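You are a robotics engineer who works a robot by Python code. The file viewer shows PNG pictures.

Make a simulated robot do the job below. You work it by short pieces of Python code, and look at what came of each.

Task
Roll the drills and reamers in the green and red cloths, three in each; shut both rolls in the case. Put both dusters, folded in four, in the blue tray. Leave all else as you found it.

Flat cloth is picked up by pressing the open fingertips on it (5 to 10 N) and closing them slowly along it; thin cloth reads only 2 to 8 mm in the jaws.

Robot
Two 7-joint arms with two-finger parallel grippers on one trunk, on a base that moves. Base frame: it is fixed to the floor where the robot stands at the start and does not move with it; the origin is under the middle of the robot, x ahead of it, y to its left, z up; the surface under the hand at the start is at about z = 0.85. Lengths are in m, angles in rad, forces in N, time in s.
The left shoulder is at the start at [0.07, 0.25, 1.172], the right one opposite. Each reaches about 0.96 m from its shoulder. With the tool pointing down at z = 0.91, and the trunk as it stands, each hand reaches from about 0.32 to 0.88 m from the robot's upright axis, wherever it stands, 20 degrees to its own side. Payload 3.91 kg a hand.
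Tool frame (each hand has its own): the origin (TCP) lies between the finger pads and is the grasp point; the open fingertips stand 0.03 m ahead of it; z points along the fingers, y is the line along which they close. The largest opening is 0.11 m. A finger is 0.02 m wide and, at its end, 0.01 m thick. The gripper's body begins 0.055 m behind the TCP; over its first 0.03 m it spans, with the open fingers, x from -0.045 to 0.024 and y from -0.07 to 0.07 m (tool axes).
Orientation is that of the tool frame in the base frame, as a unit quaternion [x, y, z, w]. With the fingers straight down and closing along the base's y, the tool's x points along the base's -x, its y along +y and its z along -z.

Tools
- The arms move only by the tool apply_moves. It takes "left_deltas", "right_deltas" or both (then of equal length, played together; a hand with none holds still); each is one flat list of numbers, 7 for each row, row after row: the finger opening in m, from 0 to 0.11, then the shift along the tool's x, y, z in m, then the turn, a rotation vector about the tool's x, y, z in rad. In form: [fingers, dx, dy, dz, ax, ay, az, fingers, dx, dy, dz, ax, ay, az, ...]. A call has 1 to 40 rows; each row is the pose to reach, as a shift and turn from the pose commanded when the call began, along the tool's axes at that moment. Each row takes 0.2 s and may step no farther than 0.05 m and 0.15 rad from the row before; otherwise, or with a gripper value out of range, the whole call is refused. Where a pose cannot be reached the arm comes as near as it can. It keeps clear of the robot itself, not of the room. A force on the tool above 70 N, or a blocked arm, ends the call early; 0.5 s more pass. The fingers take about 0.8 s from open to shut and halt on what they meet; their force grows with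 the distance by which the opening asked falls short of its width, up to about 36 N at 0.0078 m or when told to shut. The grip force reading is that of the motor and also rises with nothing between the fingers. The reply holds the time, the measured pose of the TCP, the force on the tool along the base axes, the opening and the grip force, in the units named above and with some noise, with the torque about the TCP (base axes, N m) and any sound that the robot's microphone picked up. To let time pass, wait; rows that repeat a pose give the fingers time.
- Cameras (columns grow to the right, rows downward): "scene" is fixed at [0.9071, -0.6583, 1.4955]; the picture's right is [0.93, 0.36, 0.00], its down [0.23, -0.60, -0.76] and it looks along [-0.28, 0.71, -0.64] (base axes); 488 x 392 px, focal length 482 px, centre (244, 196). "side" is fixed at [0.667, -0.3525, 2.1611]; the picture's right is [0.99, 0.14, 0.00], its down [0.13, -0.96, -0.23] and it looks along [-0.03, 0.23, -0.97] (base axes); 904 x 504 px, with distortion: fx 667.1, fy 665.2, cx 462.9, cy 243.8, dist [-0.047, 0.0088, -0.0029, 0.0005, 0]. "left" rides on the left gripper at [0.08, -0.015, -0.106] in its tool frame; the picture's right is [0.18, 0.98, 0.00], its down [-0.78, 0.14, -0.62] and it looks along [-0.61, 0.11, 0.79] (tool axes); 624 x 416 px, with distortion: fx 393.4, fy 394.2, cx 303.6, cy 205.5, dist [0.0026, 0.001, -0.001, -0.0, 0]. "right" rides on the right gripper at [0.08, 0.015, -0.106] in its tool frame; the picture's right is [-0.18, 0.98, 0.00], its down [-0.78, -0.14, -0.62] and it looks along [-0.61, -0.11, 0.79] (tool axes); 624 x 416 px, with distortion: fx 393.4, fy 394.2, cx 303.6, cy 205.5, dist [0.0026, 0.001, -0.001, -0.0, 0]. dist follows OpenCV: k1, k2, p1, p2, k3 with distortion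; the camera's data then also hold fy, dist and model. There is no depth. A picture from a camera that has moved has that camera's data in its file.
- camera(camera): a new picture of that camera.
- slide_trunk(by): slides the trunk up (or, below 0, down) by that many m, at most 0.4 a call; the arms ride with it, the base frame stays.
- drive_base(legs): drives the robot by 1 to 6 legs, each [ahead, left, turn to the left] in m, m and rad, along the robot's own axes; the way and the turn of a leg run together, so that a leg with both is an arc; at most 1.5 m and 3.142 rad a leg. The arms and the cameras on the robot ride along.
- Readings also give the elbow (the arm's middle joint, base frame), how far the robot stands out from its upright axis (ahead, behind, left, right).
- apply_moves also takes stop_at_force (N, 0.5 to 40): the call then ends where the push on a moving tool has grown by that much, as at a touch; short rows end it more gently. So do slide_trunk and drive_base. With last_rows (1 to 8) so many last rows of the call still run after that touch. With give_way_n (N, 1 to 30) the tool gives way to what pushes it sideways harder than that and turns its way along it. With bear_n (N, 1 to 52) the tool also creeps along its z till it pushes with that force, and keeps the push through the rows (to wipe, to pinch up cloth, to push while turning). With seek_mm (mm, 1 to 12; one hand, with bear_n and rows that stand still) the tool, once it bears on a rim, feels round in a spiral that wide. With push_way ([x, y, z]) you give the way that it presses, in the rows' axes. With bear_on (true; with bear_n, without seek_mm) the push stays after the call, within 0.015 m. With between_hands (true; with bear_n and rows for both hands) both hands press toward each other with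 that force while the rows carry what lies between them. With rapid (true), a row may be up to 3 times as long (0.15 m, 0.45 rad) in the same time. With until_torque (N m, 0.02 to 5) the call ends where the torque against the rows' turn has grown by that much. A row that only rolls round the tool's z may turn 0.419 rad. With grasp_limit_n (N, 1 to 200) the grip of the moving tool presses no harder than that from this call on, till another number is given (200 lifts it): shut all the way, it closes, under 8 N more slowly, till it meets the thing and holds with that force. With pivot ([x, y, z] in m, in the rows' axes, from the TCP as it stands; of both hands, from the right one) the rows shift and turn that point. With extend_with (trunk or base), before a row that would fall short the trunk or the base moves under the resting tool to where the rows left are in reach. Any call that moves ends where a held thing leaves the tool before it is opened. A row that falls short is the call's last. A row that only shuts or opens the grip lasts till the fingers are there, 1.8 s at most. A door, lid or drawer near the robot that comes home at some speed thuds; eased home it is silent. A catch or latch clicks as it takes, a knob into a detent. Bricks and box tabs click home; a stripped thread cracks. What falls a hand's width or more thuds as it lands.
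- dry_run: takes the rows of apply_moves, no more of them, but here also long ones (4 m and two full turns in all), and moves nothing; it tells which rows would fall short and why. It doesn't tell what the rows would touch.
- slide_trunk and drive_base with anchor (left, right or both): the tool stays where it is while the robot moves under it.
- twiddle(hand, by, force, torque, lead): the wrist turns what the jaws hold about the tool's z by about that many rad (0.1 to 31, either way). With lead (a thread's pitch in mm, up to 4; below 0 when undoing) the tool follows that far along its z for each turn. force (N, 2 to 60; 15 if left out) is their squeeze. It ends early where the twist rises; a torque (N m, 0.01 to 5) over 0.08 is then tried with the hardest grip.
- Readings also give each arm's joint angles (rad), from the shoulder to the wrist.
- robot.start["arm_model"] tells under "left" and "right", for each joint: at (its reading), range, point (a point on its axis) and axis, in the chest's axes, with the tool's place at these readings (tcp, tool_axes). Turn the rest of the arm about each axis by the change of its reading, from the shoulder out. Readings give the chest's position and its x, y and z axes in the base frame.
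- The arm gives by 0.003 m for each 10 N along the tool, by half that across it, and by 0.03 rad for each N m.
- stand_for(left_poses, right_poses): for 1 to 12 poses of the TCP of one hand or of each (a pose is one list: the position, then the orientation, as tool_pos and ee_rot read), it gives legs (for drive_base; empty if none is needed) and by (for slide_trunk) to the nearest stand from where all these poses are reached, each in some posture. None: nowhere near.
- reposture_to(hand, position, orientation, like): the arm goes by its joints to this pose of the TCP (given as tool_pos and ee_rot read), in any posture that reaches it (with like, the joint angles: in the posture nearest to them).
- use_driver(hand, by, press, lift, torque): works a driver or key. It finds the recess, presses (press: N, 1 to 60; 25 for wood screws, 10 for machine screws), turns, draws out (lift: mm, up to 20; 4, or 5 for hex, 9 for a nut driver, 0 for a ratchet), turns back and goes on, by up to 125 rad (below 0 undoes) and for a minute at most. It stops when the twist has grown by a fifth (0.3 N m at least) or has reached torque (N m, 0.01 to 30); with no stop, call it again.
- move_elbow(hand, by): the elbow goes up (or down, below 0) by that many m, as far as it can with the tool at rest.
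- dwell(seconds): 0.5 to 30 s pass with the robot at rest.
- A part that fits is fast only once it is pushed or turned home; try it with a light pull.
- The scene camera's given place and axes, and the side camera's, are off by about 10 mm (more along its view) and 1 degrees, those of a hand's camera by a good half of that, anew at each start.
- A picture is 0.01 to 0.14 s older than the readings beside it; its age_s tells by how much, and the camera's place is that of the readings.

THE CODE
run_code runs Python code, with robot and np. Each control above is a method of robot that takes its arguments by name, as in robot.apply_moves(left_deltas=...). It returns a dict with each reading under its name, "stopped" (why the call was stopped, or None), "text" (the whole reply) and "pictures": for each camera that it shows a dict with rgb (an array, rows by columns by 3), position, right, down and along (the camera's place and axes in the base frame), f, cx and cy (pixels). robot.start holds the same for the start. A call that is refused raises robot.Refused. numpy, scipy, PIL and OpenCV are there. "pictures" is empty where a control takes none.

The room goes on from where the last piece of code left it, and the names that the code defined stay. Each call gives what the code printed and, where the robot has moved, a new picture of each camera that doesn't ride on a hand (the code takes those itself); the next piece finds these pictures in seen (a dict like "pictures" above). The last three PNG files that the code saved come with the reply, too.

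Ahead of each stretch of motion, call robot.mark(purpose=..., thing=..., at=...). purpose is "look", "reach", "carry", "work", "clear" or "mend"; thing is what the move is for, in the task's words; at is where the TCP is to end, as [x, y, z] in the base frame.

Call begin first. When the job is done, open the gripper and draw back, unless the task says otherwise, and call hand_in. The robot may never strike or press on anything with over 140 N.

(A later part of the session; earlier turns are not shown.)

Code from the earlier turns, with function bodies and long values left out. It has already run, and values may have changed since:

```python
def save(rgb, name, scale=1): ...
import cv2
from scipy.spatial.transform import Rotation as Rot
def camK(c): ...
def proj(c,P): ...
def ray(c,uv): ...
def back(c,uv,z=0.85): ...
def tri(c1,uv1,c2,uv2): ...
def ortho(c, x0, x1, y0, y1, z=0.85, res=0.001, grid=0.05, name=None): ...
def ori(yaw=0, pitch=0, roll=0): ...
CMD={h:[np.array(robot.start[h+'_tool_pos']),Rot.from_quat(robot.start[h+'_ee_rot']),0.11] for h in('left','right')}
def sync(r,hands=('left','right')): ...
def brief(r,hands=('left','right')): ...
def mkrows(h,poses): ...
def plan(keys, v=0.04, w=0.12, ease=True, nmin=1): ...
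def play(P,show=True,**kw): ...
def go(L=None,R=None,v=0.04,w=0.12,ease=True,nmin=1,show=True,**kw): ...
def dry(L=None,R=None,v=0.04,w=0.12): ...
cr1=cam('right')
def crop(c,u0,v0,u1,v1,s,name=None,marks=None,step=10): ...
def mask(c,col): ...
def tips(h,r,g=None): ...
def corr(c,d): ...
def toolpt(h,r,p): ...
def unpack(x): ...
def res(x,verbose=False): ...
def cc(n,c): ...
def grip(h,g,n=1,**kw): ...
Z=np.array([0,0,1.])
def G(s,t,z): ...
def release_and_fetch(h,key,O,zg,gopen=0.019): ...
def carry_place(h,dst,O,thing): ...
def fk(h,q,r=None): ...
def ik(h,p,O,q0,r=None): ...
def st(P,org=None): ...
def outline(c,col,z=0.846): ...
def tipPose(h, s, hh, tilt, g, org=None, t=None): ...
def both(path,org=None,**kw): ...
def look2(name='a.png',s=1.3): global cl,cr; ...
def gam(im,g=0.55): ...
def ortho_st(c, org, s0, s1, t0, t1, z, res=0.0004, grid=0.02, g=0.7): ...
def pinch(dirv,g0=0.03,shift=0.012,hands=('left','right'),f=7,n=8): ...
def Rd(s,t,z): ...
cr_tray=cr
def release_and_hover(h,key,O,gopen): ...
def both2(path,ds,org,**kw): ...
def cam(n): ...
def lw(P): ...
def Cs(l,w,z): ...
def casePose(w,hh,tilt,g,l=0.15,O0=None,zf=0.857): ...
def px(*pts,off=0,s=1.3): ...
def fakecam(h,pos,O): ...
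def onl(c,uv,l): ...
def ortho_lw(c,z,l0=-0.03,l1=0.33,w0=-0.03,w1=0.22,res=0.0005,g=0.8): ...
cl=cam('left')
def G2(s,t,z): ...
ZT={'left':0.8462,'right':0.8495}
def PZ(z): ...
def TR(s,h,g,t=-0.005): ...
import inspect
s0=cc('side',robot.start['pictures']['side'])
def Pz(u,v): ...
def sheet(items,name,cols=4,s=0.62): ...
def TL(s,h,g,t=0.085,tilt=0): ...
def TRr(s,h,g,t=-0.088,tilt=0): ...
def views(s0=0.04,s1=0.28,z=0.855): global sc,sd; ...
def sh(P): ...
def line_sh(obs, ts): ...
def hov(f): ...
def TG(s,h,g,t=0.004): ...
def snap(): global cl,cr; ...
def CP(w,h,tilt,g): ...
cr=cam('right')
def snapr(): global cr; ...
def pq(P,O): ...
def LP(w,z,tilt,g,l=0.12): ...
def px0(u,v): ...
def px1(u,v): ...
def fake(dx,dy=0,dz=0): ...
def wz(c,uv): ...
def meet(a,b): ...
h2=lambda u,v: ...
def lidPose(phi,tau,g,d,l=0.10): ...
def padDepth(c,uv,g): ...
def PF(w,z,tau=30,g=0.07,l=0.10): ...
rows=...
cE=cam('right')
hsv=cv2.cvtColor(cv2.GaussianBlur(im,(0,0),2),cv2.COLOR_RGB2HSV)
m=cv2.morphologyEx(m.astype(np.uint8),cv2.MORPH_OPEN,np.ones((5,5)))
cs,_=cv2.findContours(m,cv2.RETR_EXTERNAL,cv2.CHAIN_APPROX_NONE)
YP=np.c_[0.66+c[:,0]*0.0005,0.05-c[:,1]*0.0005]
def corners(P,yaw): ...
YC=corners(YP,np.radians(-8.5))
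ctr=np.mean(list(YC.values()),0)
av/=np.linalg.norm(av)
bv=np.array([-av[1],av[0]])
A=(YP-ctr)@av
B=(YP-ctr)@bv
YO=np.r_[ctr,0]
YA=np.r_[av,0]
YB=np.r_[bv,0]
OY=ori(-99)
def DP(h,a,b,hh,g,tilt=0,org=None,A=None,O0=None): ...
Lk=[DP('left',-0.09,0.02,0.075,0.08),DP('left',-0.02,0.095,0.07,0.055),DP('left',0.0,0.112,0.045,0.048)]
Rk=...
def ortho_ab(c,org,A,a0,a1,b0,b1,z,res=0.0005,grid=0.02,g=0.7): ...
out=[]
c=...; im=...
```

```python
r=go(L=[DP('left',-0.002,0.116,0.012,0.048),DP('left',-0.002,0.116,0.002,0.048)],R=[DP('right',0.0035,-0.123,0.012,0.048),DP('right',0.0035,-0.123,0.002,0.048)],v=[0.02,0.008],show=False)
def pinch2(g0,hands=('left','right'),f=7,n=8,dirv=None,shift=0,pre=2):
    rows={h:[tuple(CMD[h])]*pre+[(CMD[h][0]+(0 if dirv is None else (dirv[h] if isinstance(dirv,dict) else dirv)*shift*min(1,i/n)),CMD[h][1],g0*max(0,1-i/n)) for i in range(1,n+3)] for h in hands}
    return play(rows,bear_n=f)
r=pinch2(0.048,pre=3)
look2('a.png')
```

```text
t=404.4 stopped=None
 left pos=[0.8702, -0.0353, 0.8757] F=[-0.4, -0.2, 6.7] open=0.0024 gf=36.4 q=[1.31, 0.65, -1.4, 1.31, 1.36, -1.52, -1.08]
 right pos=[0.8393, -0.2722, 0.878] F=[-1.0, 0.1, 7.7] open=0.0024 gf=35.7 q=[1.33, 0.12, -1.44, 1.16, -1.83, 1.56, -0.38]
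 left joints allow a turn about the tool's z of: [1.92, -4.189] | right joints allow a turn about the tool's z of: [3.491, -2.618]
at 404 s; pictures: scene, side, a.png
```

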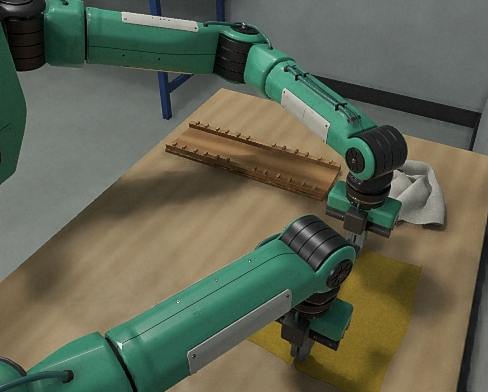

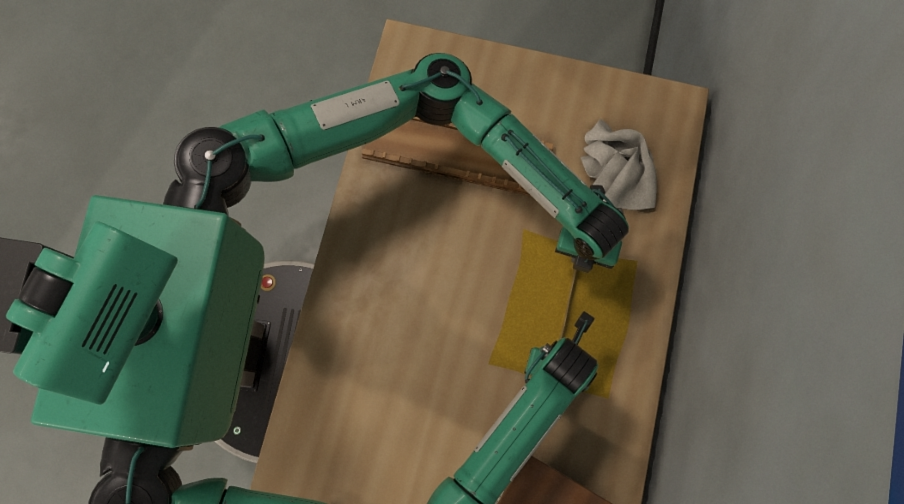

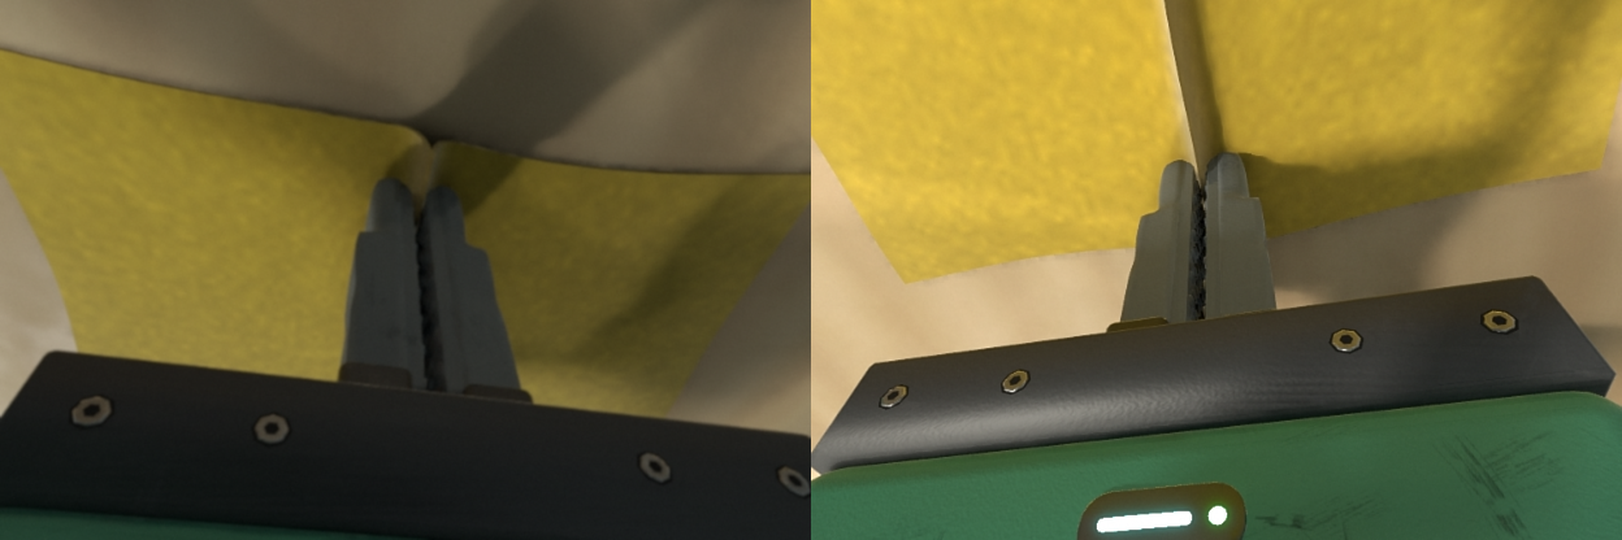

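```python
for h in('left','right'): CMD[h][0]=CMD[h][0]-Z*0.002
robot.mark(purpose='work',thing='yellow duster',at=list(DP('left',-0.19,0.116,0.008,0,25)[0]))
def pair(a,hh,tilt=0,g=0.0): return DP('left',a-0.002,0.117,hh,g,tilt),DP('right',a+0.0035,-0.124,hh,g,tilt)
def gopair(path,**kw): return go(L=[pair(*p)[0] for p in path],R=[pair(*p)[1] for p in path],**kw)
r=gopair([(0,0.04),(0,0.142)],v=[0.015,0.022])
look2('a.png')
sc=cc('scene',robot.camera(camera='scene')['pictures']['scene']); save(gam(np.asarray(sc['rgb'])[130:392,200:488],0.7),'b.png',3.5)
```

```text
t=406.7 stopped=None
 left pos=[0.8717, -0.0349, 1.0168] F=[0.2, -2.5, -0.2] open=0.0024 gf=36.5 q=[1.49, 0.65, -1.33, 1.34, 1.47, -1.74, -1.06]
 right pos=[0.8385, -0.2728, 1.0201] F=[0.3, 2.4, 0.3] open=0.0024 gf=36.6 q=[1.51, 0.12, -1.35, 1.2, -1.71, 1.74, -0.35]
 left joints allow a turn about the tool's z of: [1.92, -4.014] | right joints allow a turn about the tool's z of: [3.491, -2.618]
at 408 s; pictures: scene, side, a.png, b.png
```

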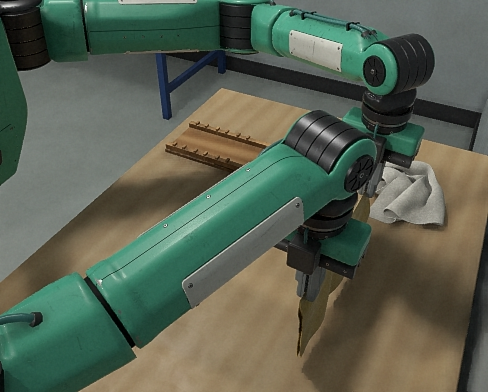

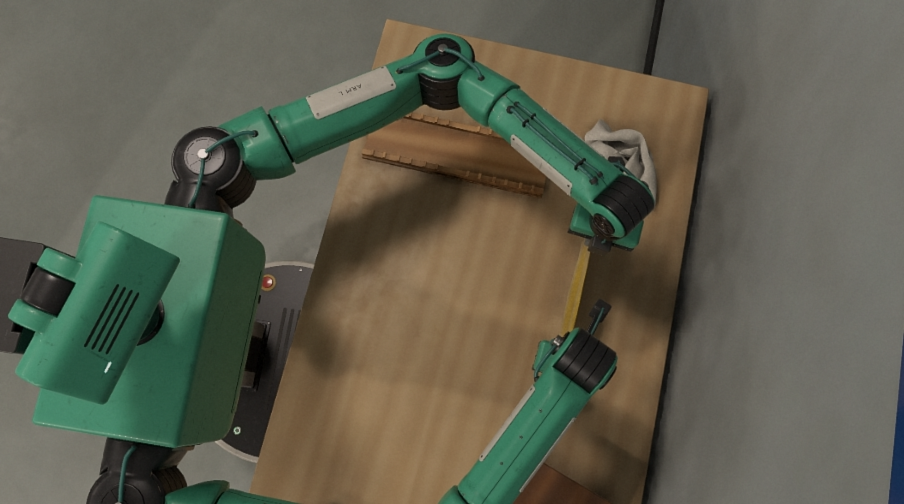

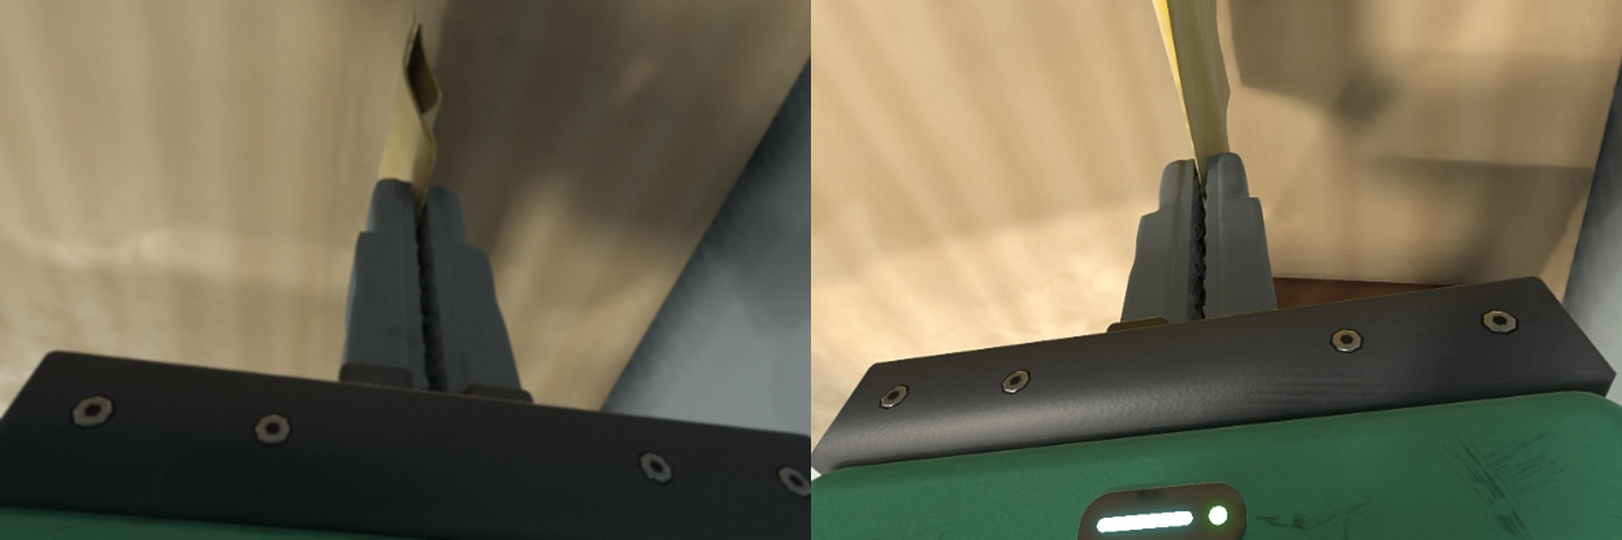

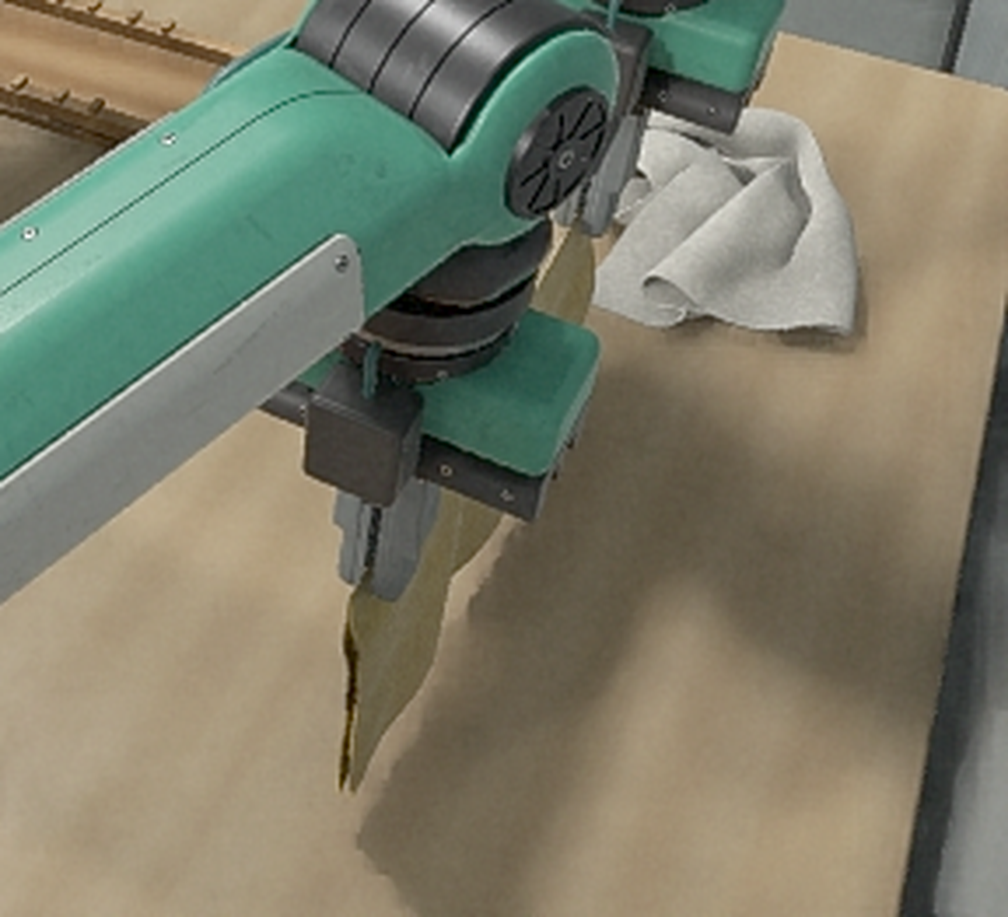

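```python
def pair(a,hh,tilt=0,g=0.0): return DP('left',a-0.002,0.1162,hh,g,tilt),DP('right',a+0.0035,-0.1232,hh,g,tilt)
r=gopair([(-0.018,0.121,1),(-0.052,0.097,7),(-0.10,0.06,16),(-0.15,0.026,25),(-0.185,0.011,30)],v=[0.012,0.014,0.018,0.018,0.014])
look2('a.png')
sc=cc('scene',robot.camera(camera='scene')['pictures']['scene']); save(gam(np.asarray(sc['rgb'])[130:392,130:418],0.7),'b.png',3.5)
```

```text
t=412.1 stopped=None
 left pos=[0.6723, -0.0046, 0.8828] F=[-0.1, -4.9, 0.0] open=0.0024 gf=36.1 q=[1.06, 1.23, -1.4, 2.26, 0.81, -1.13, -0.56]
 right pos=[0.641, -0.2407, 0.8853] F=[0.9, 4.3, 0.1] open=0.0024 gf=35.9 q=[1.33, 0.14, -1.69, 1.96, -2.33, 1.74, 0.4]
 left joints allow a turn about the tool's z of: [2.618, -5.061] | right joints allow a turn about the tool's z of: [2.967, -3.84]
at 412 s; pictures: scene, side, a.png, b.png
```

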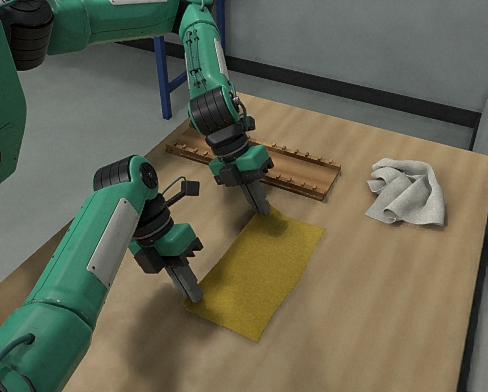

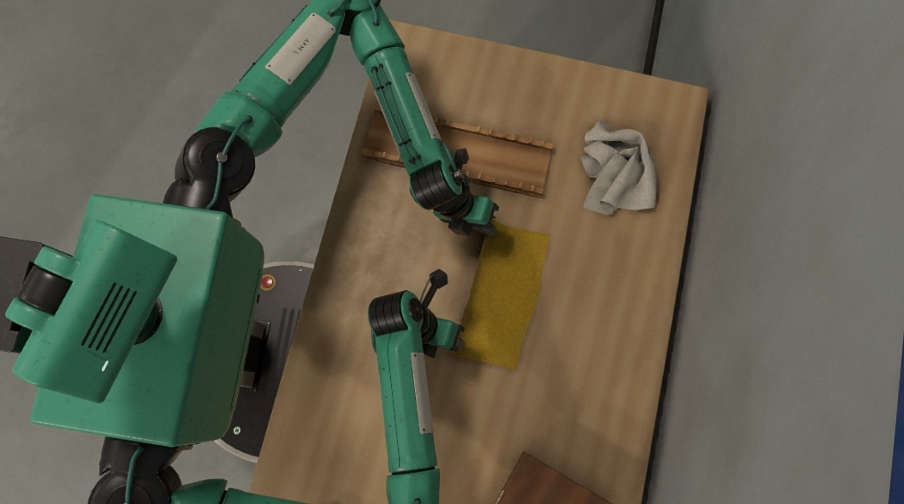

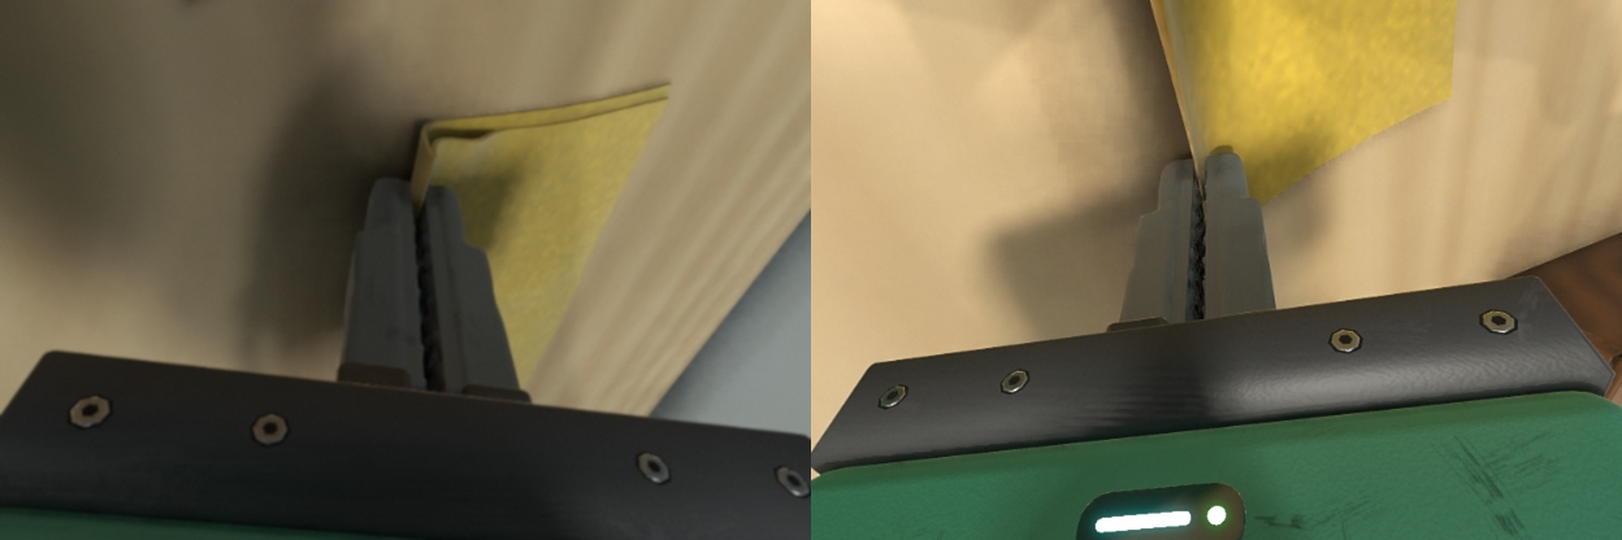

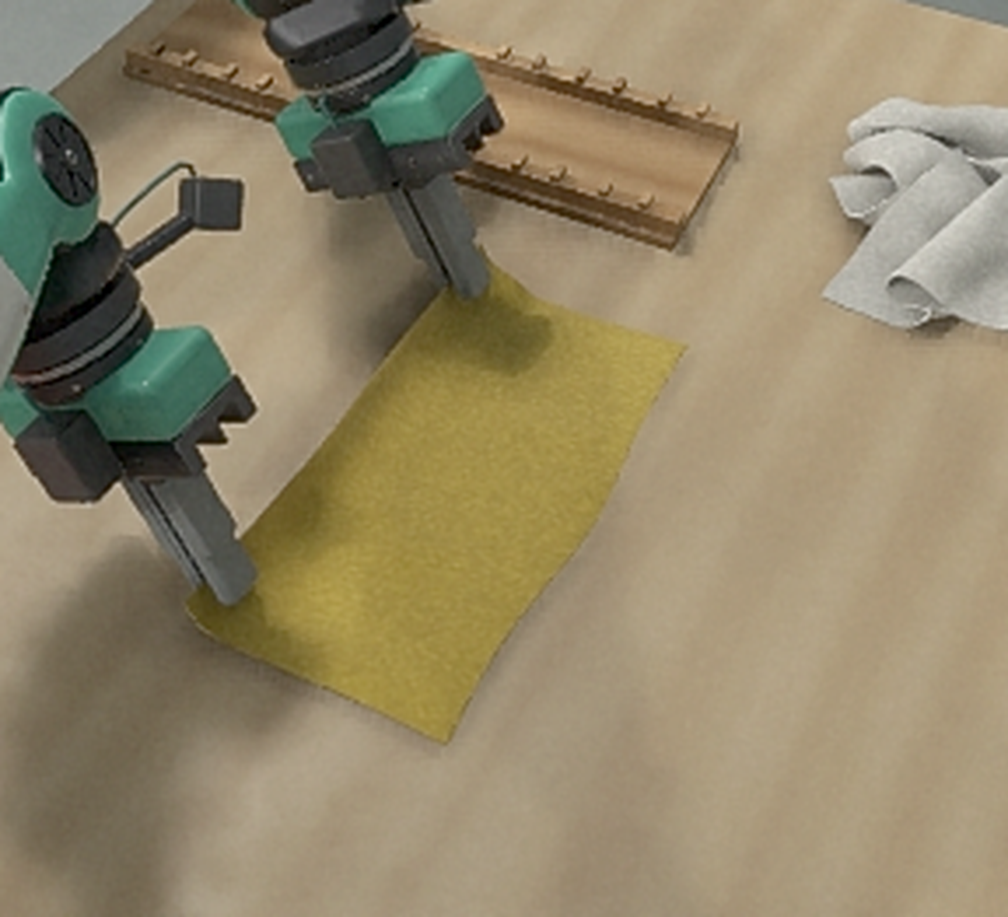

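```python
sd=cc('side',seen['side'])
save(ortho_ab(sd,YO,YA,-0.26,0.0,-0.18,0.18,0.848,res=0.0004),'a.png')
def QP(h,c,yaw,d,hh,g,pitch=13,tilt=0,zb=None):
    # pair along the heading yaw: left hand at +d (far), right at -d; tilt>0: bodies lean to the right of that heading
    A=np.array([np.cos(np.radians(yaw)),np.sin(np.radians(yaw)),0]); s=1 if h=='left' else -1
    O=Rot.from_rotvec(A*np.radians(tilt))*ori(yaw-180 if h=='left' else yaw,pitch)
    tip=np.r_[c[:2],0]+s*d*A+Z*((ZT[h] if zb is None else zb+ZT[h]-0.848)+hh+0.01*np.sin(np.radians(pitch)))
    return (tip-O.apply([0,0,0.03]),O,g)
c2=YO-0.136*YA-0.003*YB
for pitch,d in ((13,0.048),(8,0.05),(18,0.046)):
    Lk=[pair(-0.21,0.04,25,0.02)[0],(c2+[0.01,0.13,0.97],ori(-140,5),0.04),QP('left',c2,-9,d+0.008,0.05,0.052,pitch),QP('left',c2,-9,d,0.0,0.052,pitch)]
    Rk=[pair(-0.21,0.04,25,0.02)[1],(c2+[-0.08,-0.1,0.97],ori(-55,5),0.04),QP('right',c2,-9,d+0.008,0.05,0.052,pitch),QP('right',c2,-9,d,0.0,0.052,pitch)]
    dry(L=Lk,R=Rk)
```

```text
20 rows: every row is in reach
20 rows: every row is in reach
20 rows: every row is in reach
at 412 s; pictures: scene, side, a.png
```

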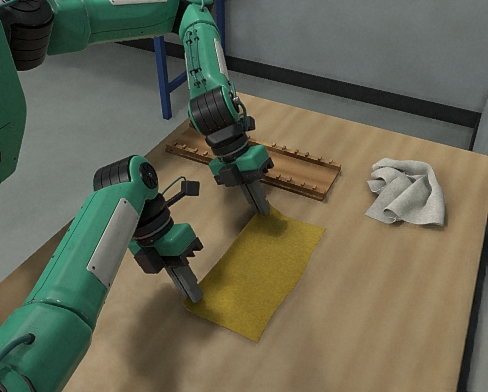

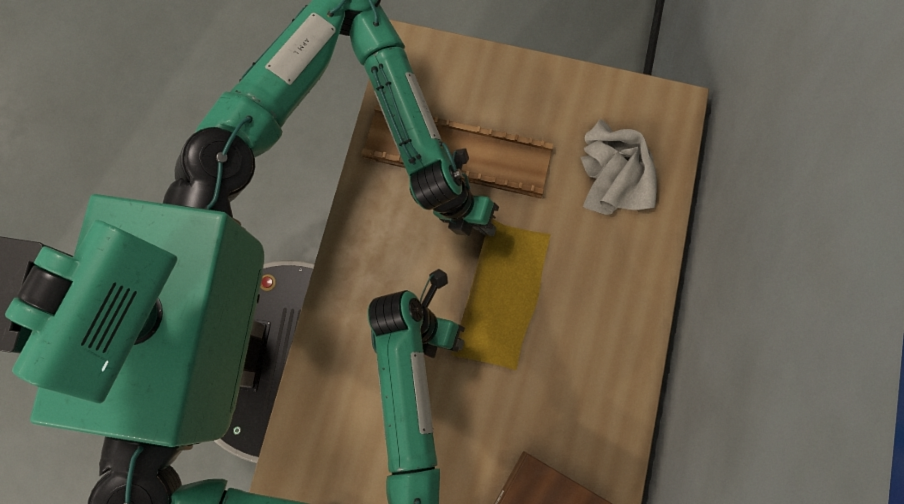

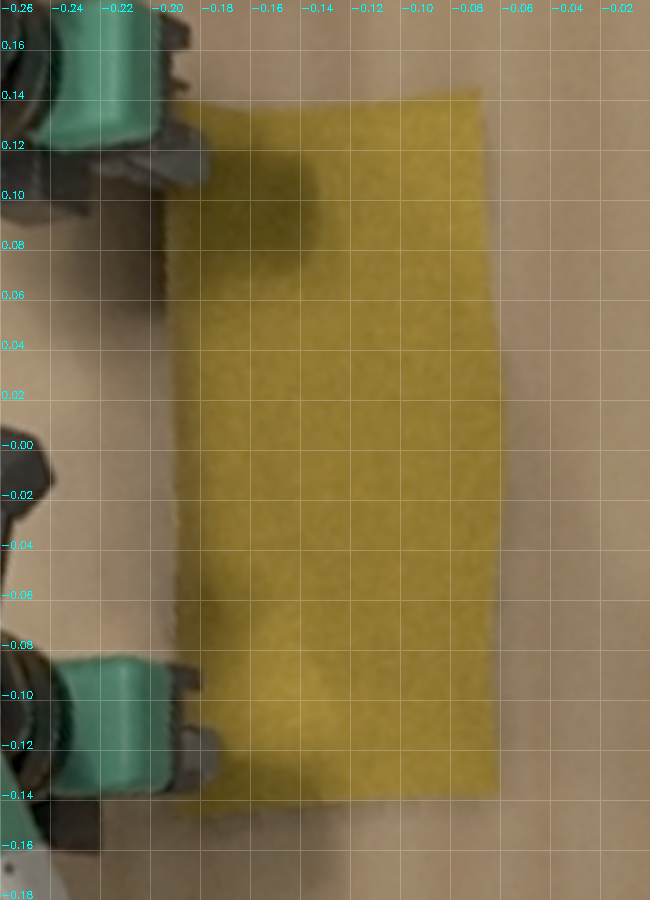

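```python
dry(L=[QP('left',c2,-9,0.02,0.05,0.05,0)],R=[QP('right',c2,-9,0.02,0.05,0.05,0)])
robot.mark(purpose='clear',thing='yellow duster',at=list(pair(-0.21,0.04,25)[0][0]))
def pair(a,hh,tilt=0,g=0.0): return DP('left',a-0.002,0.115,hh,g,tilt),DP('right',a+0.0035,-0.122,hh,g,tilt)
r=gopair([(-0.187,0.012,30,0.0),(-0.192,0.016,30,0.014),(-0.212,0.036,28,0.02)],v=[0.004,0.004,0.012],show=False)
c2=YO-0.131*YA-0.002*YB
robot.mark(purpose='reach',thing='yellow duster',at=list(QP('left',c2,-9,0.049,0,0.05,12)[0]))
Lk=[(c2+[0.005,0.125,0.975],ori(-138,5),0.04),QP('left',c2,-9,0.056,0.045,0.052,12)]
Rk=[(c2+[-0.085,-0.1,0.975],ori(-58,5),0.04),QP('right',c2,-9,0.056,0.045,0.052,12)]
r=go(L=Lk,R=Rk,v=0.03,w=0.13)
look2('a.png')
sd=cc('side',robot.camera(camera='side')['pictures']['side'])
save(np.hstack([ortho_ab(c,YO,YA,-0.24,-0.02,-0.18,0.18,z,res=0.0004) for c,z in((cl,0.848),(cr,0.851),(sd,0.848))]),'b.png')
```

```text
16 rows: left hand would fall short: row 13 (row 13: the arm would meet the other arm; short by 0.006 m and 0.07 rad; another posture of the arm reaches the last pose; with extend_with the robot looks for a place from which the rows are in reach)
right hand would fall short: row 13 (row 13: the arm would meet the other arm; short by 0.006 m and 0.07 rad; another posture of the arm reaches the last pose; with extend_with the robot looks for a place from which the rows are in reach)
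t=417.8 stopped=None
 left pos=[0.7862, -0.1409, 0.9217] F=[0.2, -0.3, 0.1] open=0.0519 gf=0.1 q=[1.38, 0.55, -1.45, 1.49, 1.56, -1.73, -2.35]
 right pos=[0.6624, -0.1227, 0.9242] F=[0.3, 1.3, -0.2] open=0.0528 gf=0.0 q=[1.5, -0.12, -1.66, 1.54, -1.85, 1.54, -1.31]
 left joints allow a turn about the tool's z of: [0.524, -5.236] | right joints allow a turn about the tool's z of: [4.538, -1.571]
at 418 s; pictures: scene, side, a.png, b.png
```

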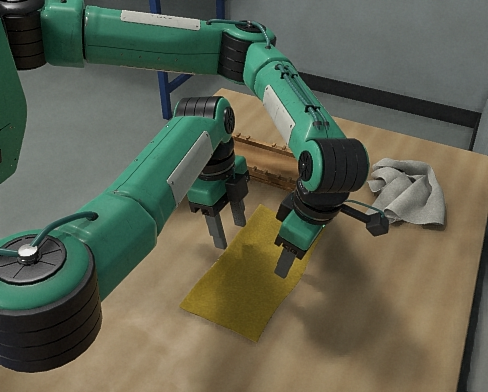

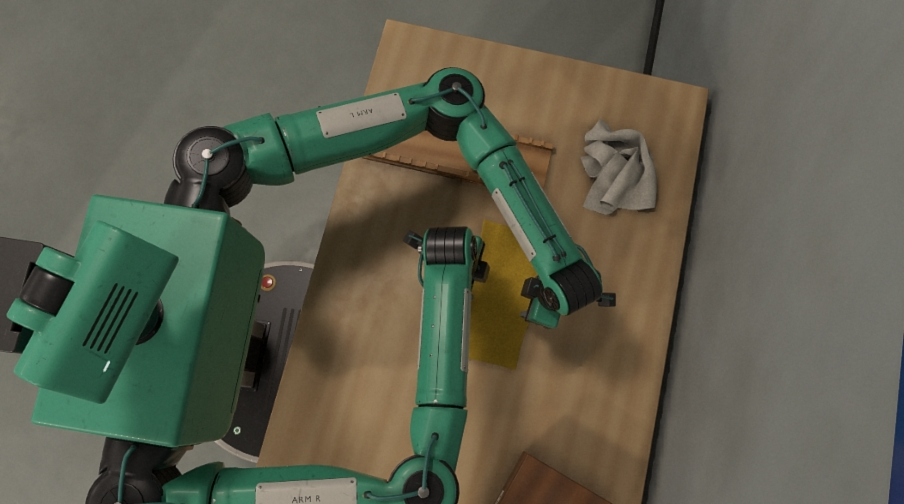

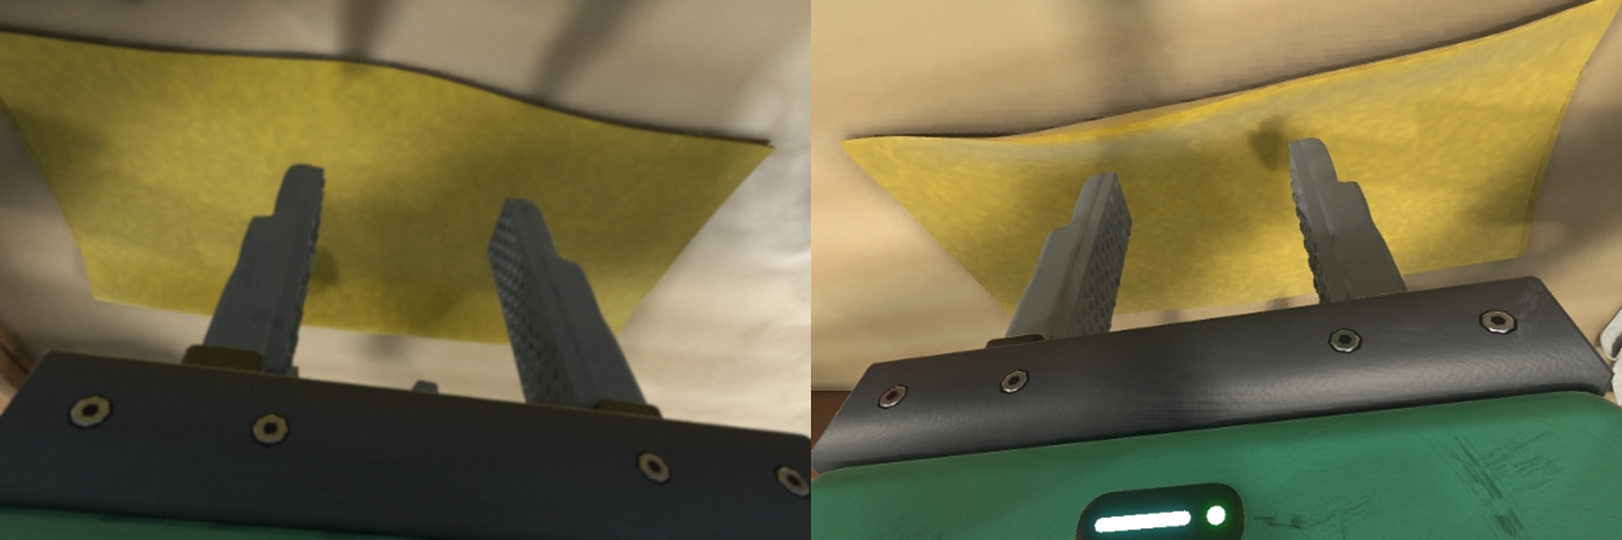

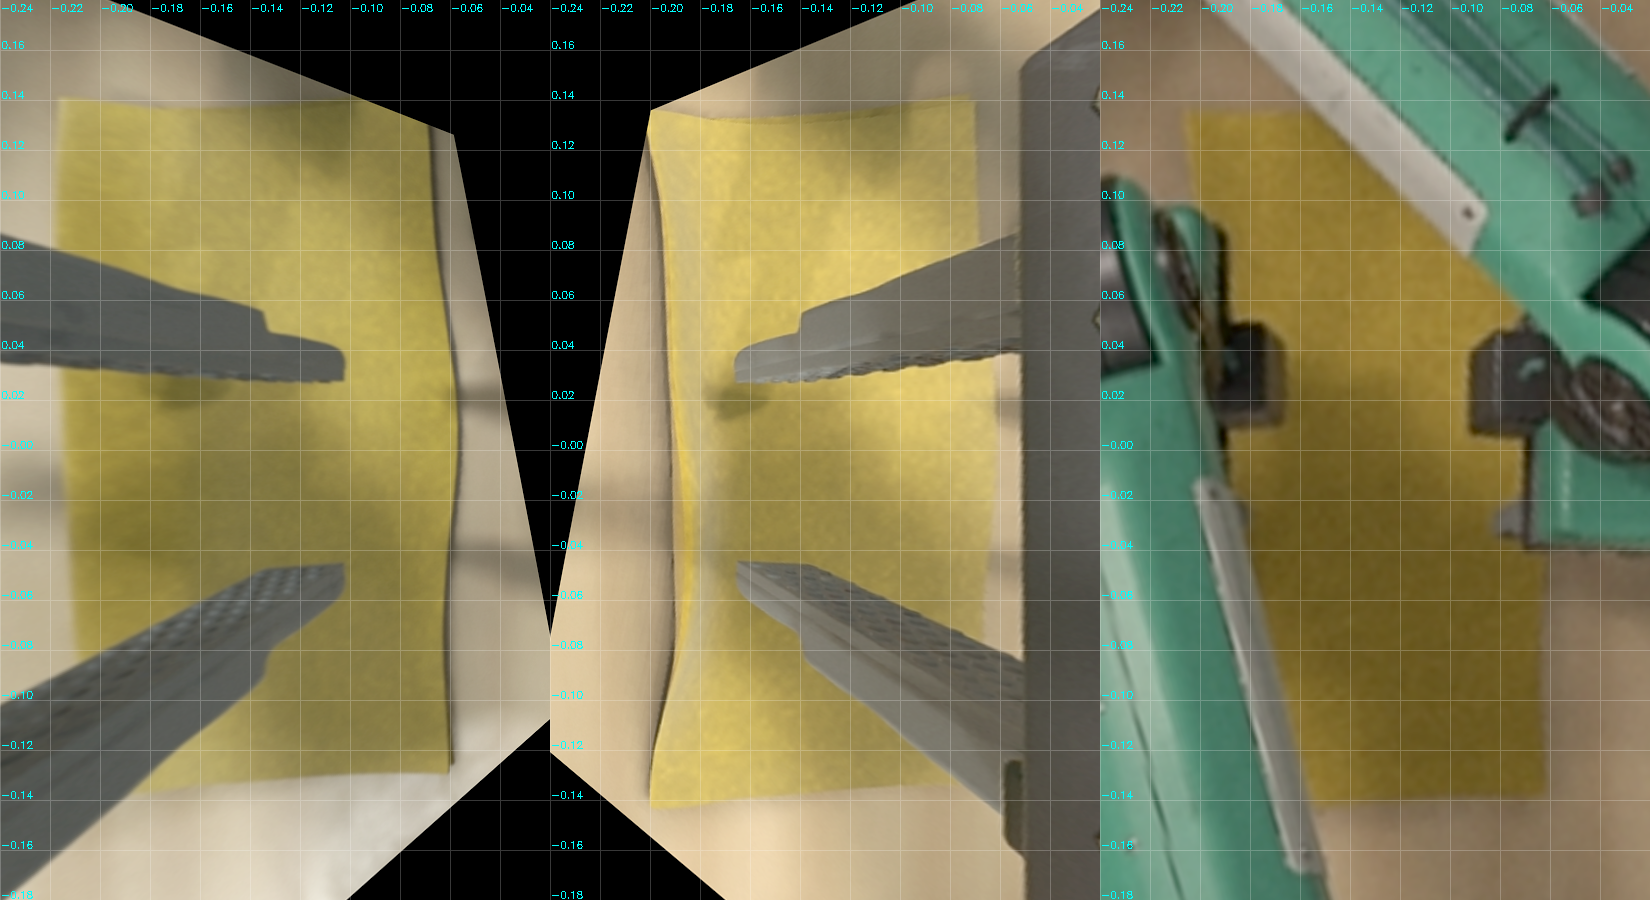

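```python
c2=YO-0.127*YA+0.0005*YB; Y2=-4.5
r=go(L=[QP('left',c2,Y2,0.048,0.014,0.05,12),QP('left',c2,Y2,0.047,0.004,0.05,12)],R=[QP('right',c2,Y2,0.048,0.014,0.05,12),QP('right',c2,Y2,0.047,0.004,0.05,12)],v=[0.018,0.008],show=False)
r=pinch2(0.05,pre=3,f=7)
look2('a.png')
sc=cc('scene',robot.camera(camera='scene')['pictures']['scene']); save(gam(np.asarray(sc['rgb'])[150:392,130:400],0.7),'b.png',3.5)
```

```text
t=426.9 stopped=None
 left pos=[0.781, -0.1338, 0.8776] F=[-0.9, -0.7, 6.9] open=0.0024 gf=32.5 q=[1.31, 0.56, -1.46, 1.49, 1.51, -1.67, -2.3]
 right pos=[0.6775, -0.127, 0.8807] F=[2.4, 0.5, 8.0] open=0.0066 gf=3.9 q=[1.45, -0.11, -1.72, 1.49, -1.9, 1.46, -1.42]
 left joints allow a turn about the tool's z of: [0.698, -5.236] | right joints allow a turn about the tool's z of: [4.887, -1.571]
at 427 s; pictures: scene, side, a.png, b.png
```

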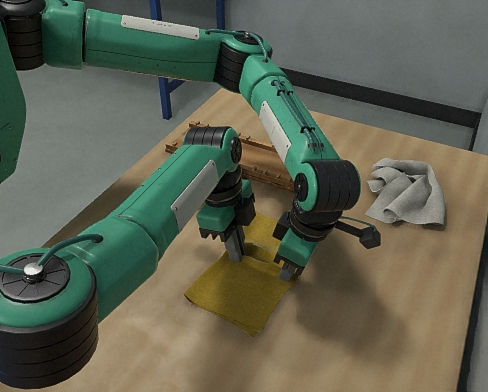

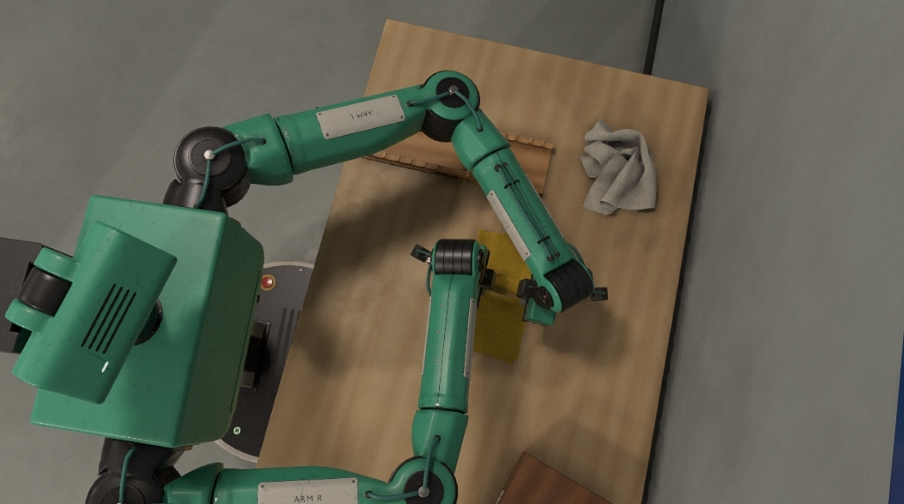

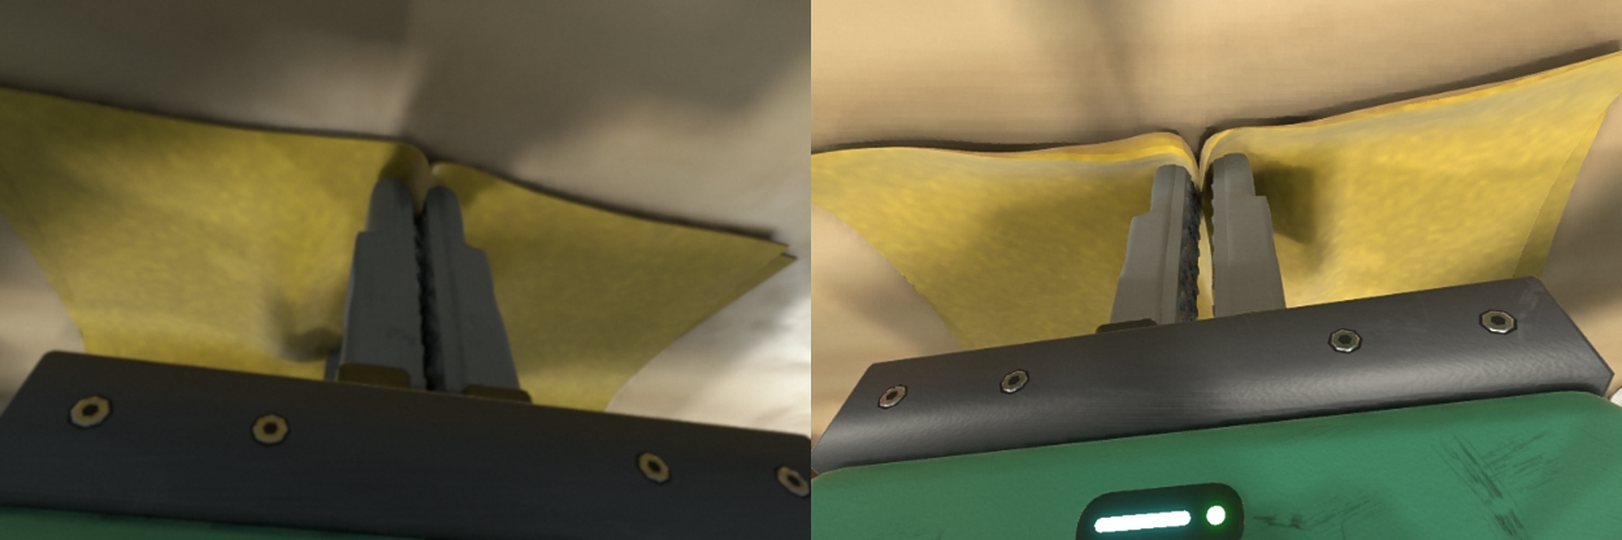

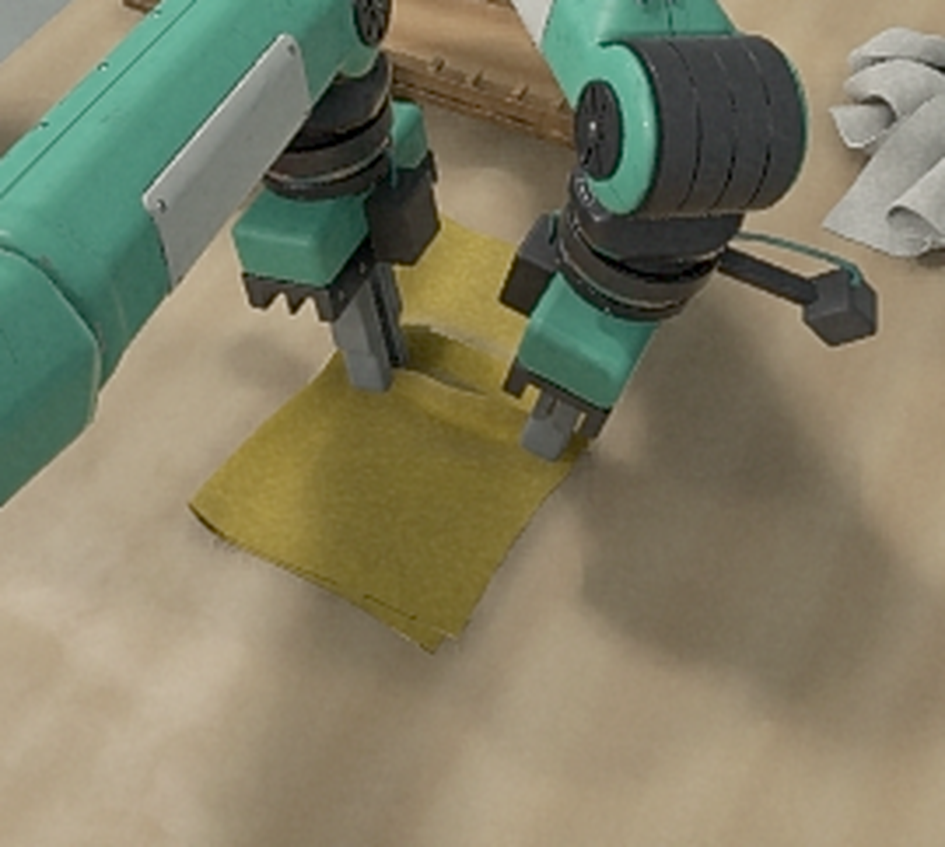

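```python
for h in('left','right'): CMD[h][0]=CMD[h][0]-Z*0.002
robot.mark(purpose='work',thing='yellow duster',at=list(QP('left',c2,Y2,0.046,0.19,0,12)[0]))
r=go(L=[QP('left',c2,Y2,0.046,0.035,0,12)],R=[QP('right',c2,Y2,0.046,0.035,0,12)],v=0.008)
look2('a.png')
save(np.hstack([gam(np.asarray(cl['rgb'])[30:220,200:450],0.55),gam(np.asarray(cr['rgb'])[20:210,170:420],0.9)]),'b.png',3.3)
```

```text
t=428.5 stopped=None
 left pos=[0.7811, -0.1332, 0.9117] F=[-1.3, 0.5, -0.2] open=0.0024 gf=32.4 q=[1.35, 0.57, -1.43, 1.52, 1.54, -1.72, -2.28]
 right pos=[0.6765, -0.1251, 0.9149] F=[2.3, 0.2, 0.0] open=0.0033 gf=35.9 q=[1.5, -0.1, -1.68, 1.52, -1.85, 1.5, -1.42]
 left joints allow a turn about the tool's z of: [0.698, -5.236] | right joints allow a turn about the tool's z of: [4.712, -1.571]
at 429 s; pictures: scene, side, a.png, b.png
```

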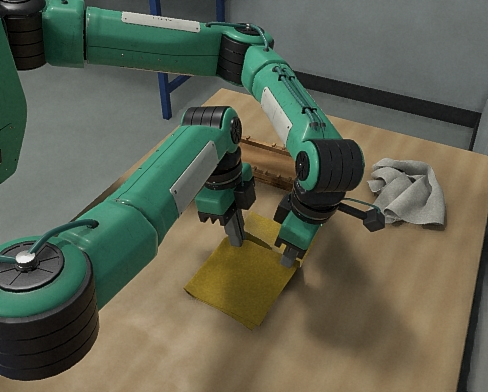

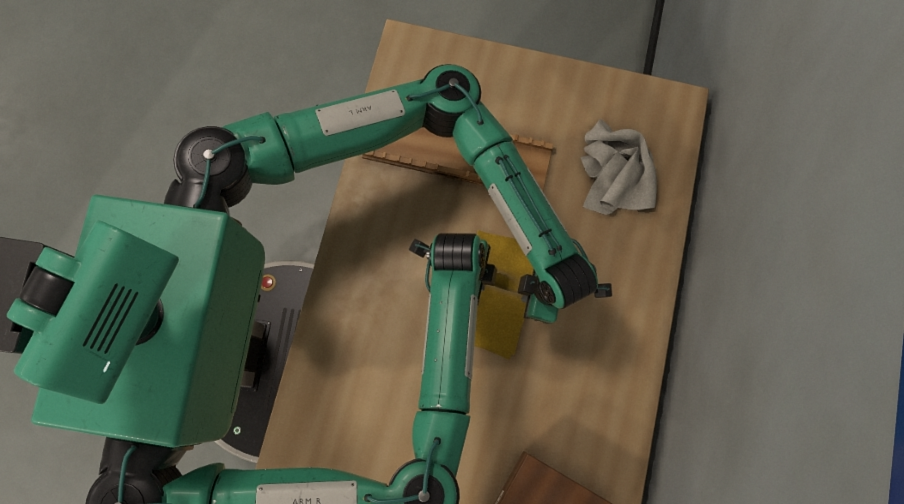

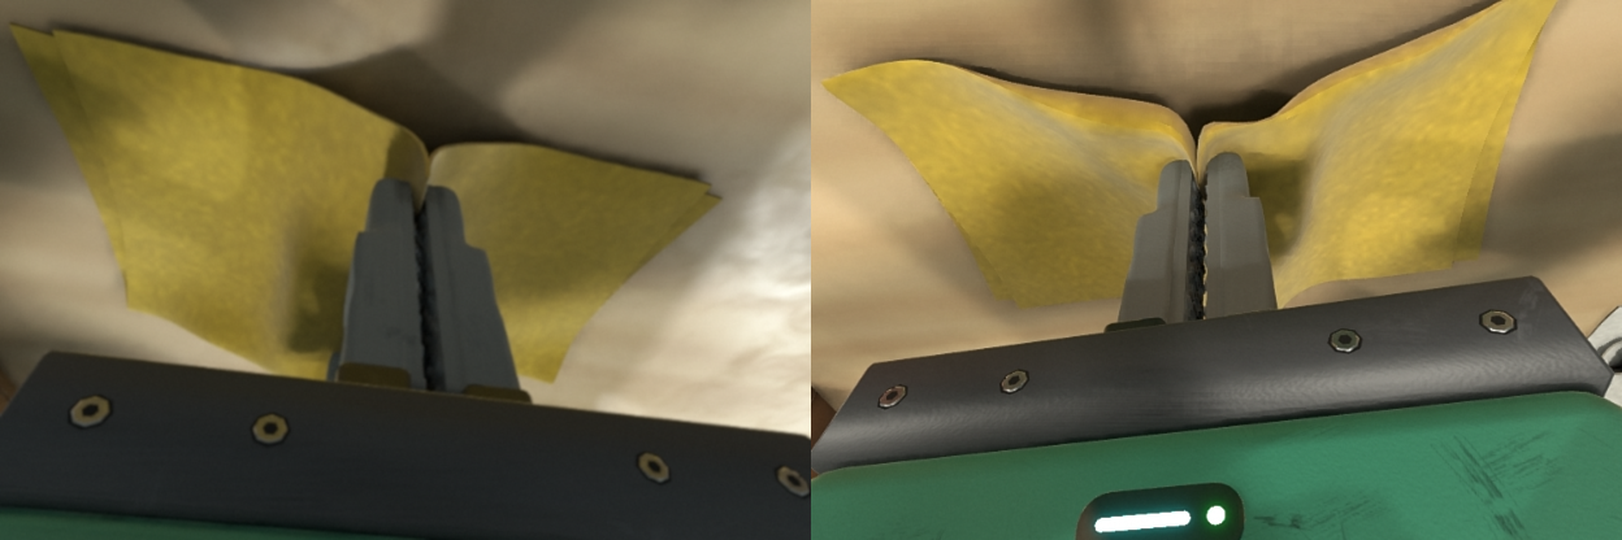

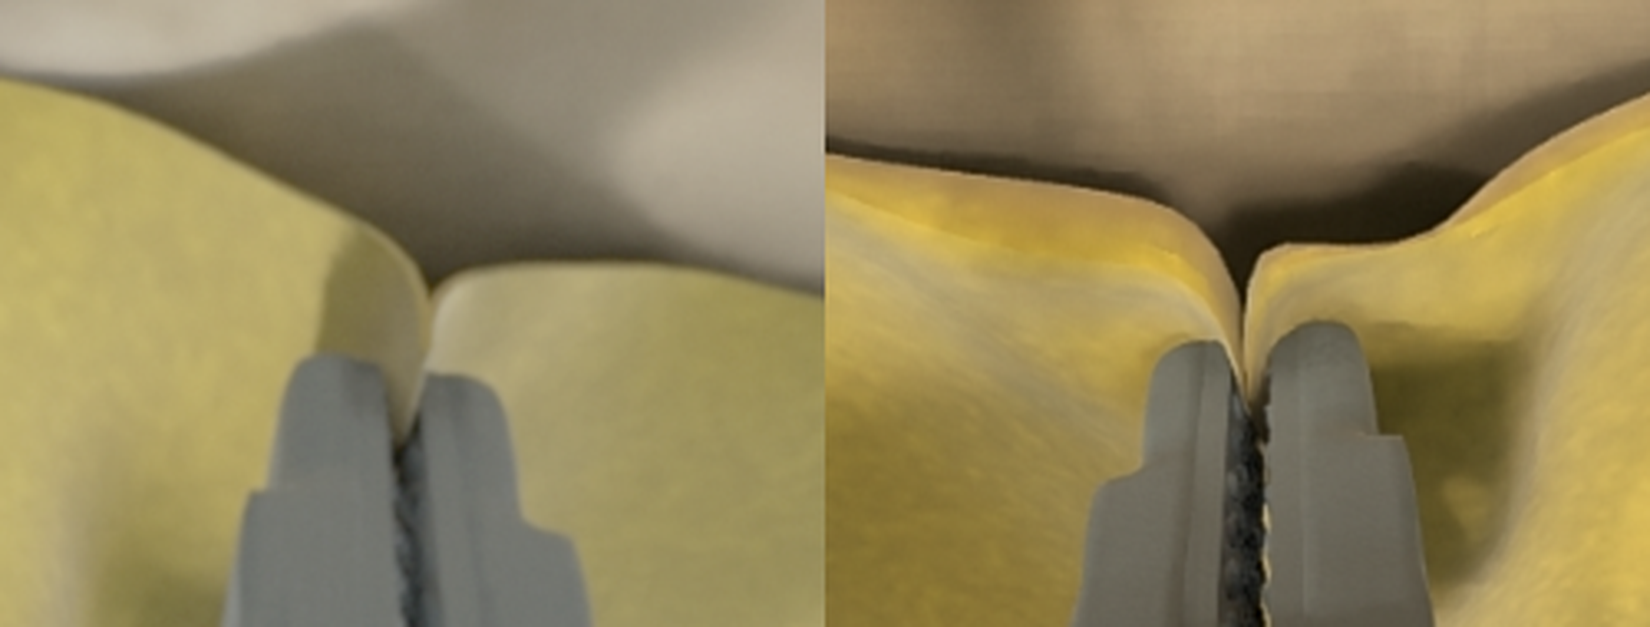

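```python
save(gam(np.asarray(cr1['rgb'])[50:260,140:390],0.8),'a.png',5)
save(gam(np.asarray(cr_tray['rgb'])[0:280,150:580],0.8),'b.png',3)
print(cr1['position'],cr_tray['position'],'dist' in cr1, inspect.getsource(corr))
```

```text
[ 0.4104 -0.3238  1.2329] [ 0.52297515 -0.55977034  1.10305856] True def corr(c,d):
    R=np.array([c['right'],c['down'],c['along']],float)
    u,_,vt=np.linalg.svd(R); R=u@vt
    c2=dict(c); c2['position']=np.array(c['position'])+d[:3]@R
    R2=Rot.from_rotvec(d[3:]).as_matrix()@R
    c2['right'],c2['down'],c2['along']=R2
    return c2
at 429 s; pictures: a.png, b.png
```

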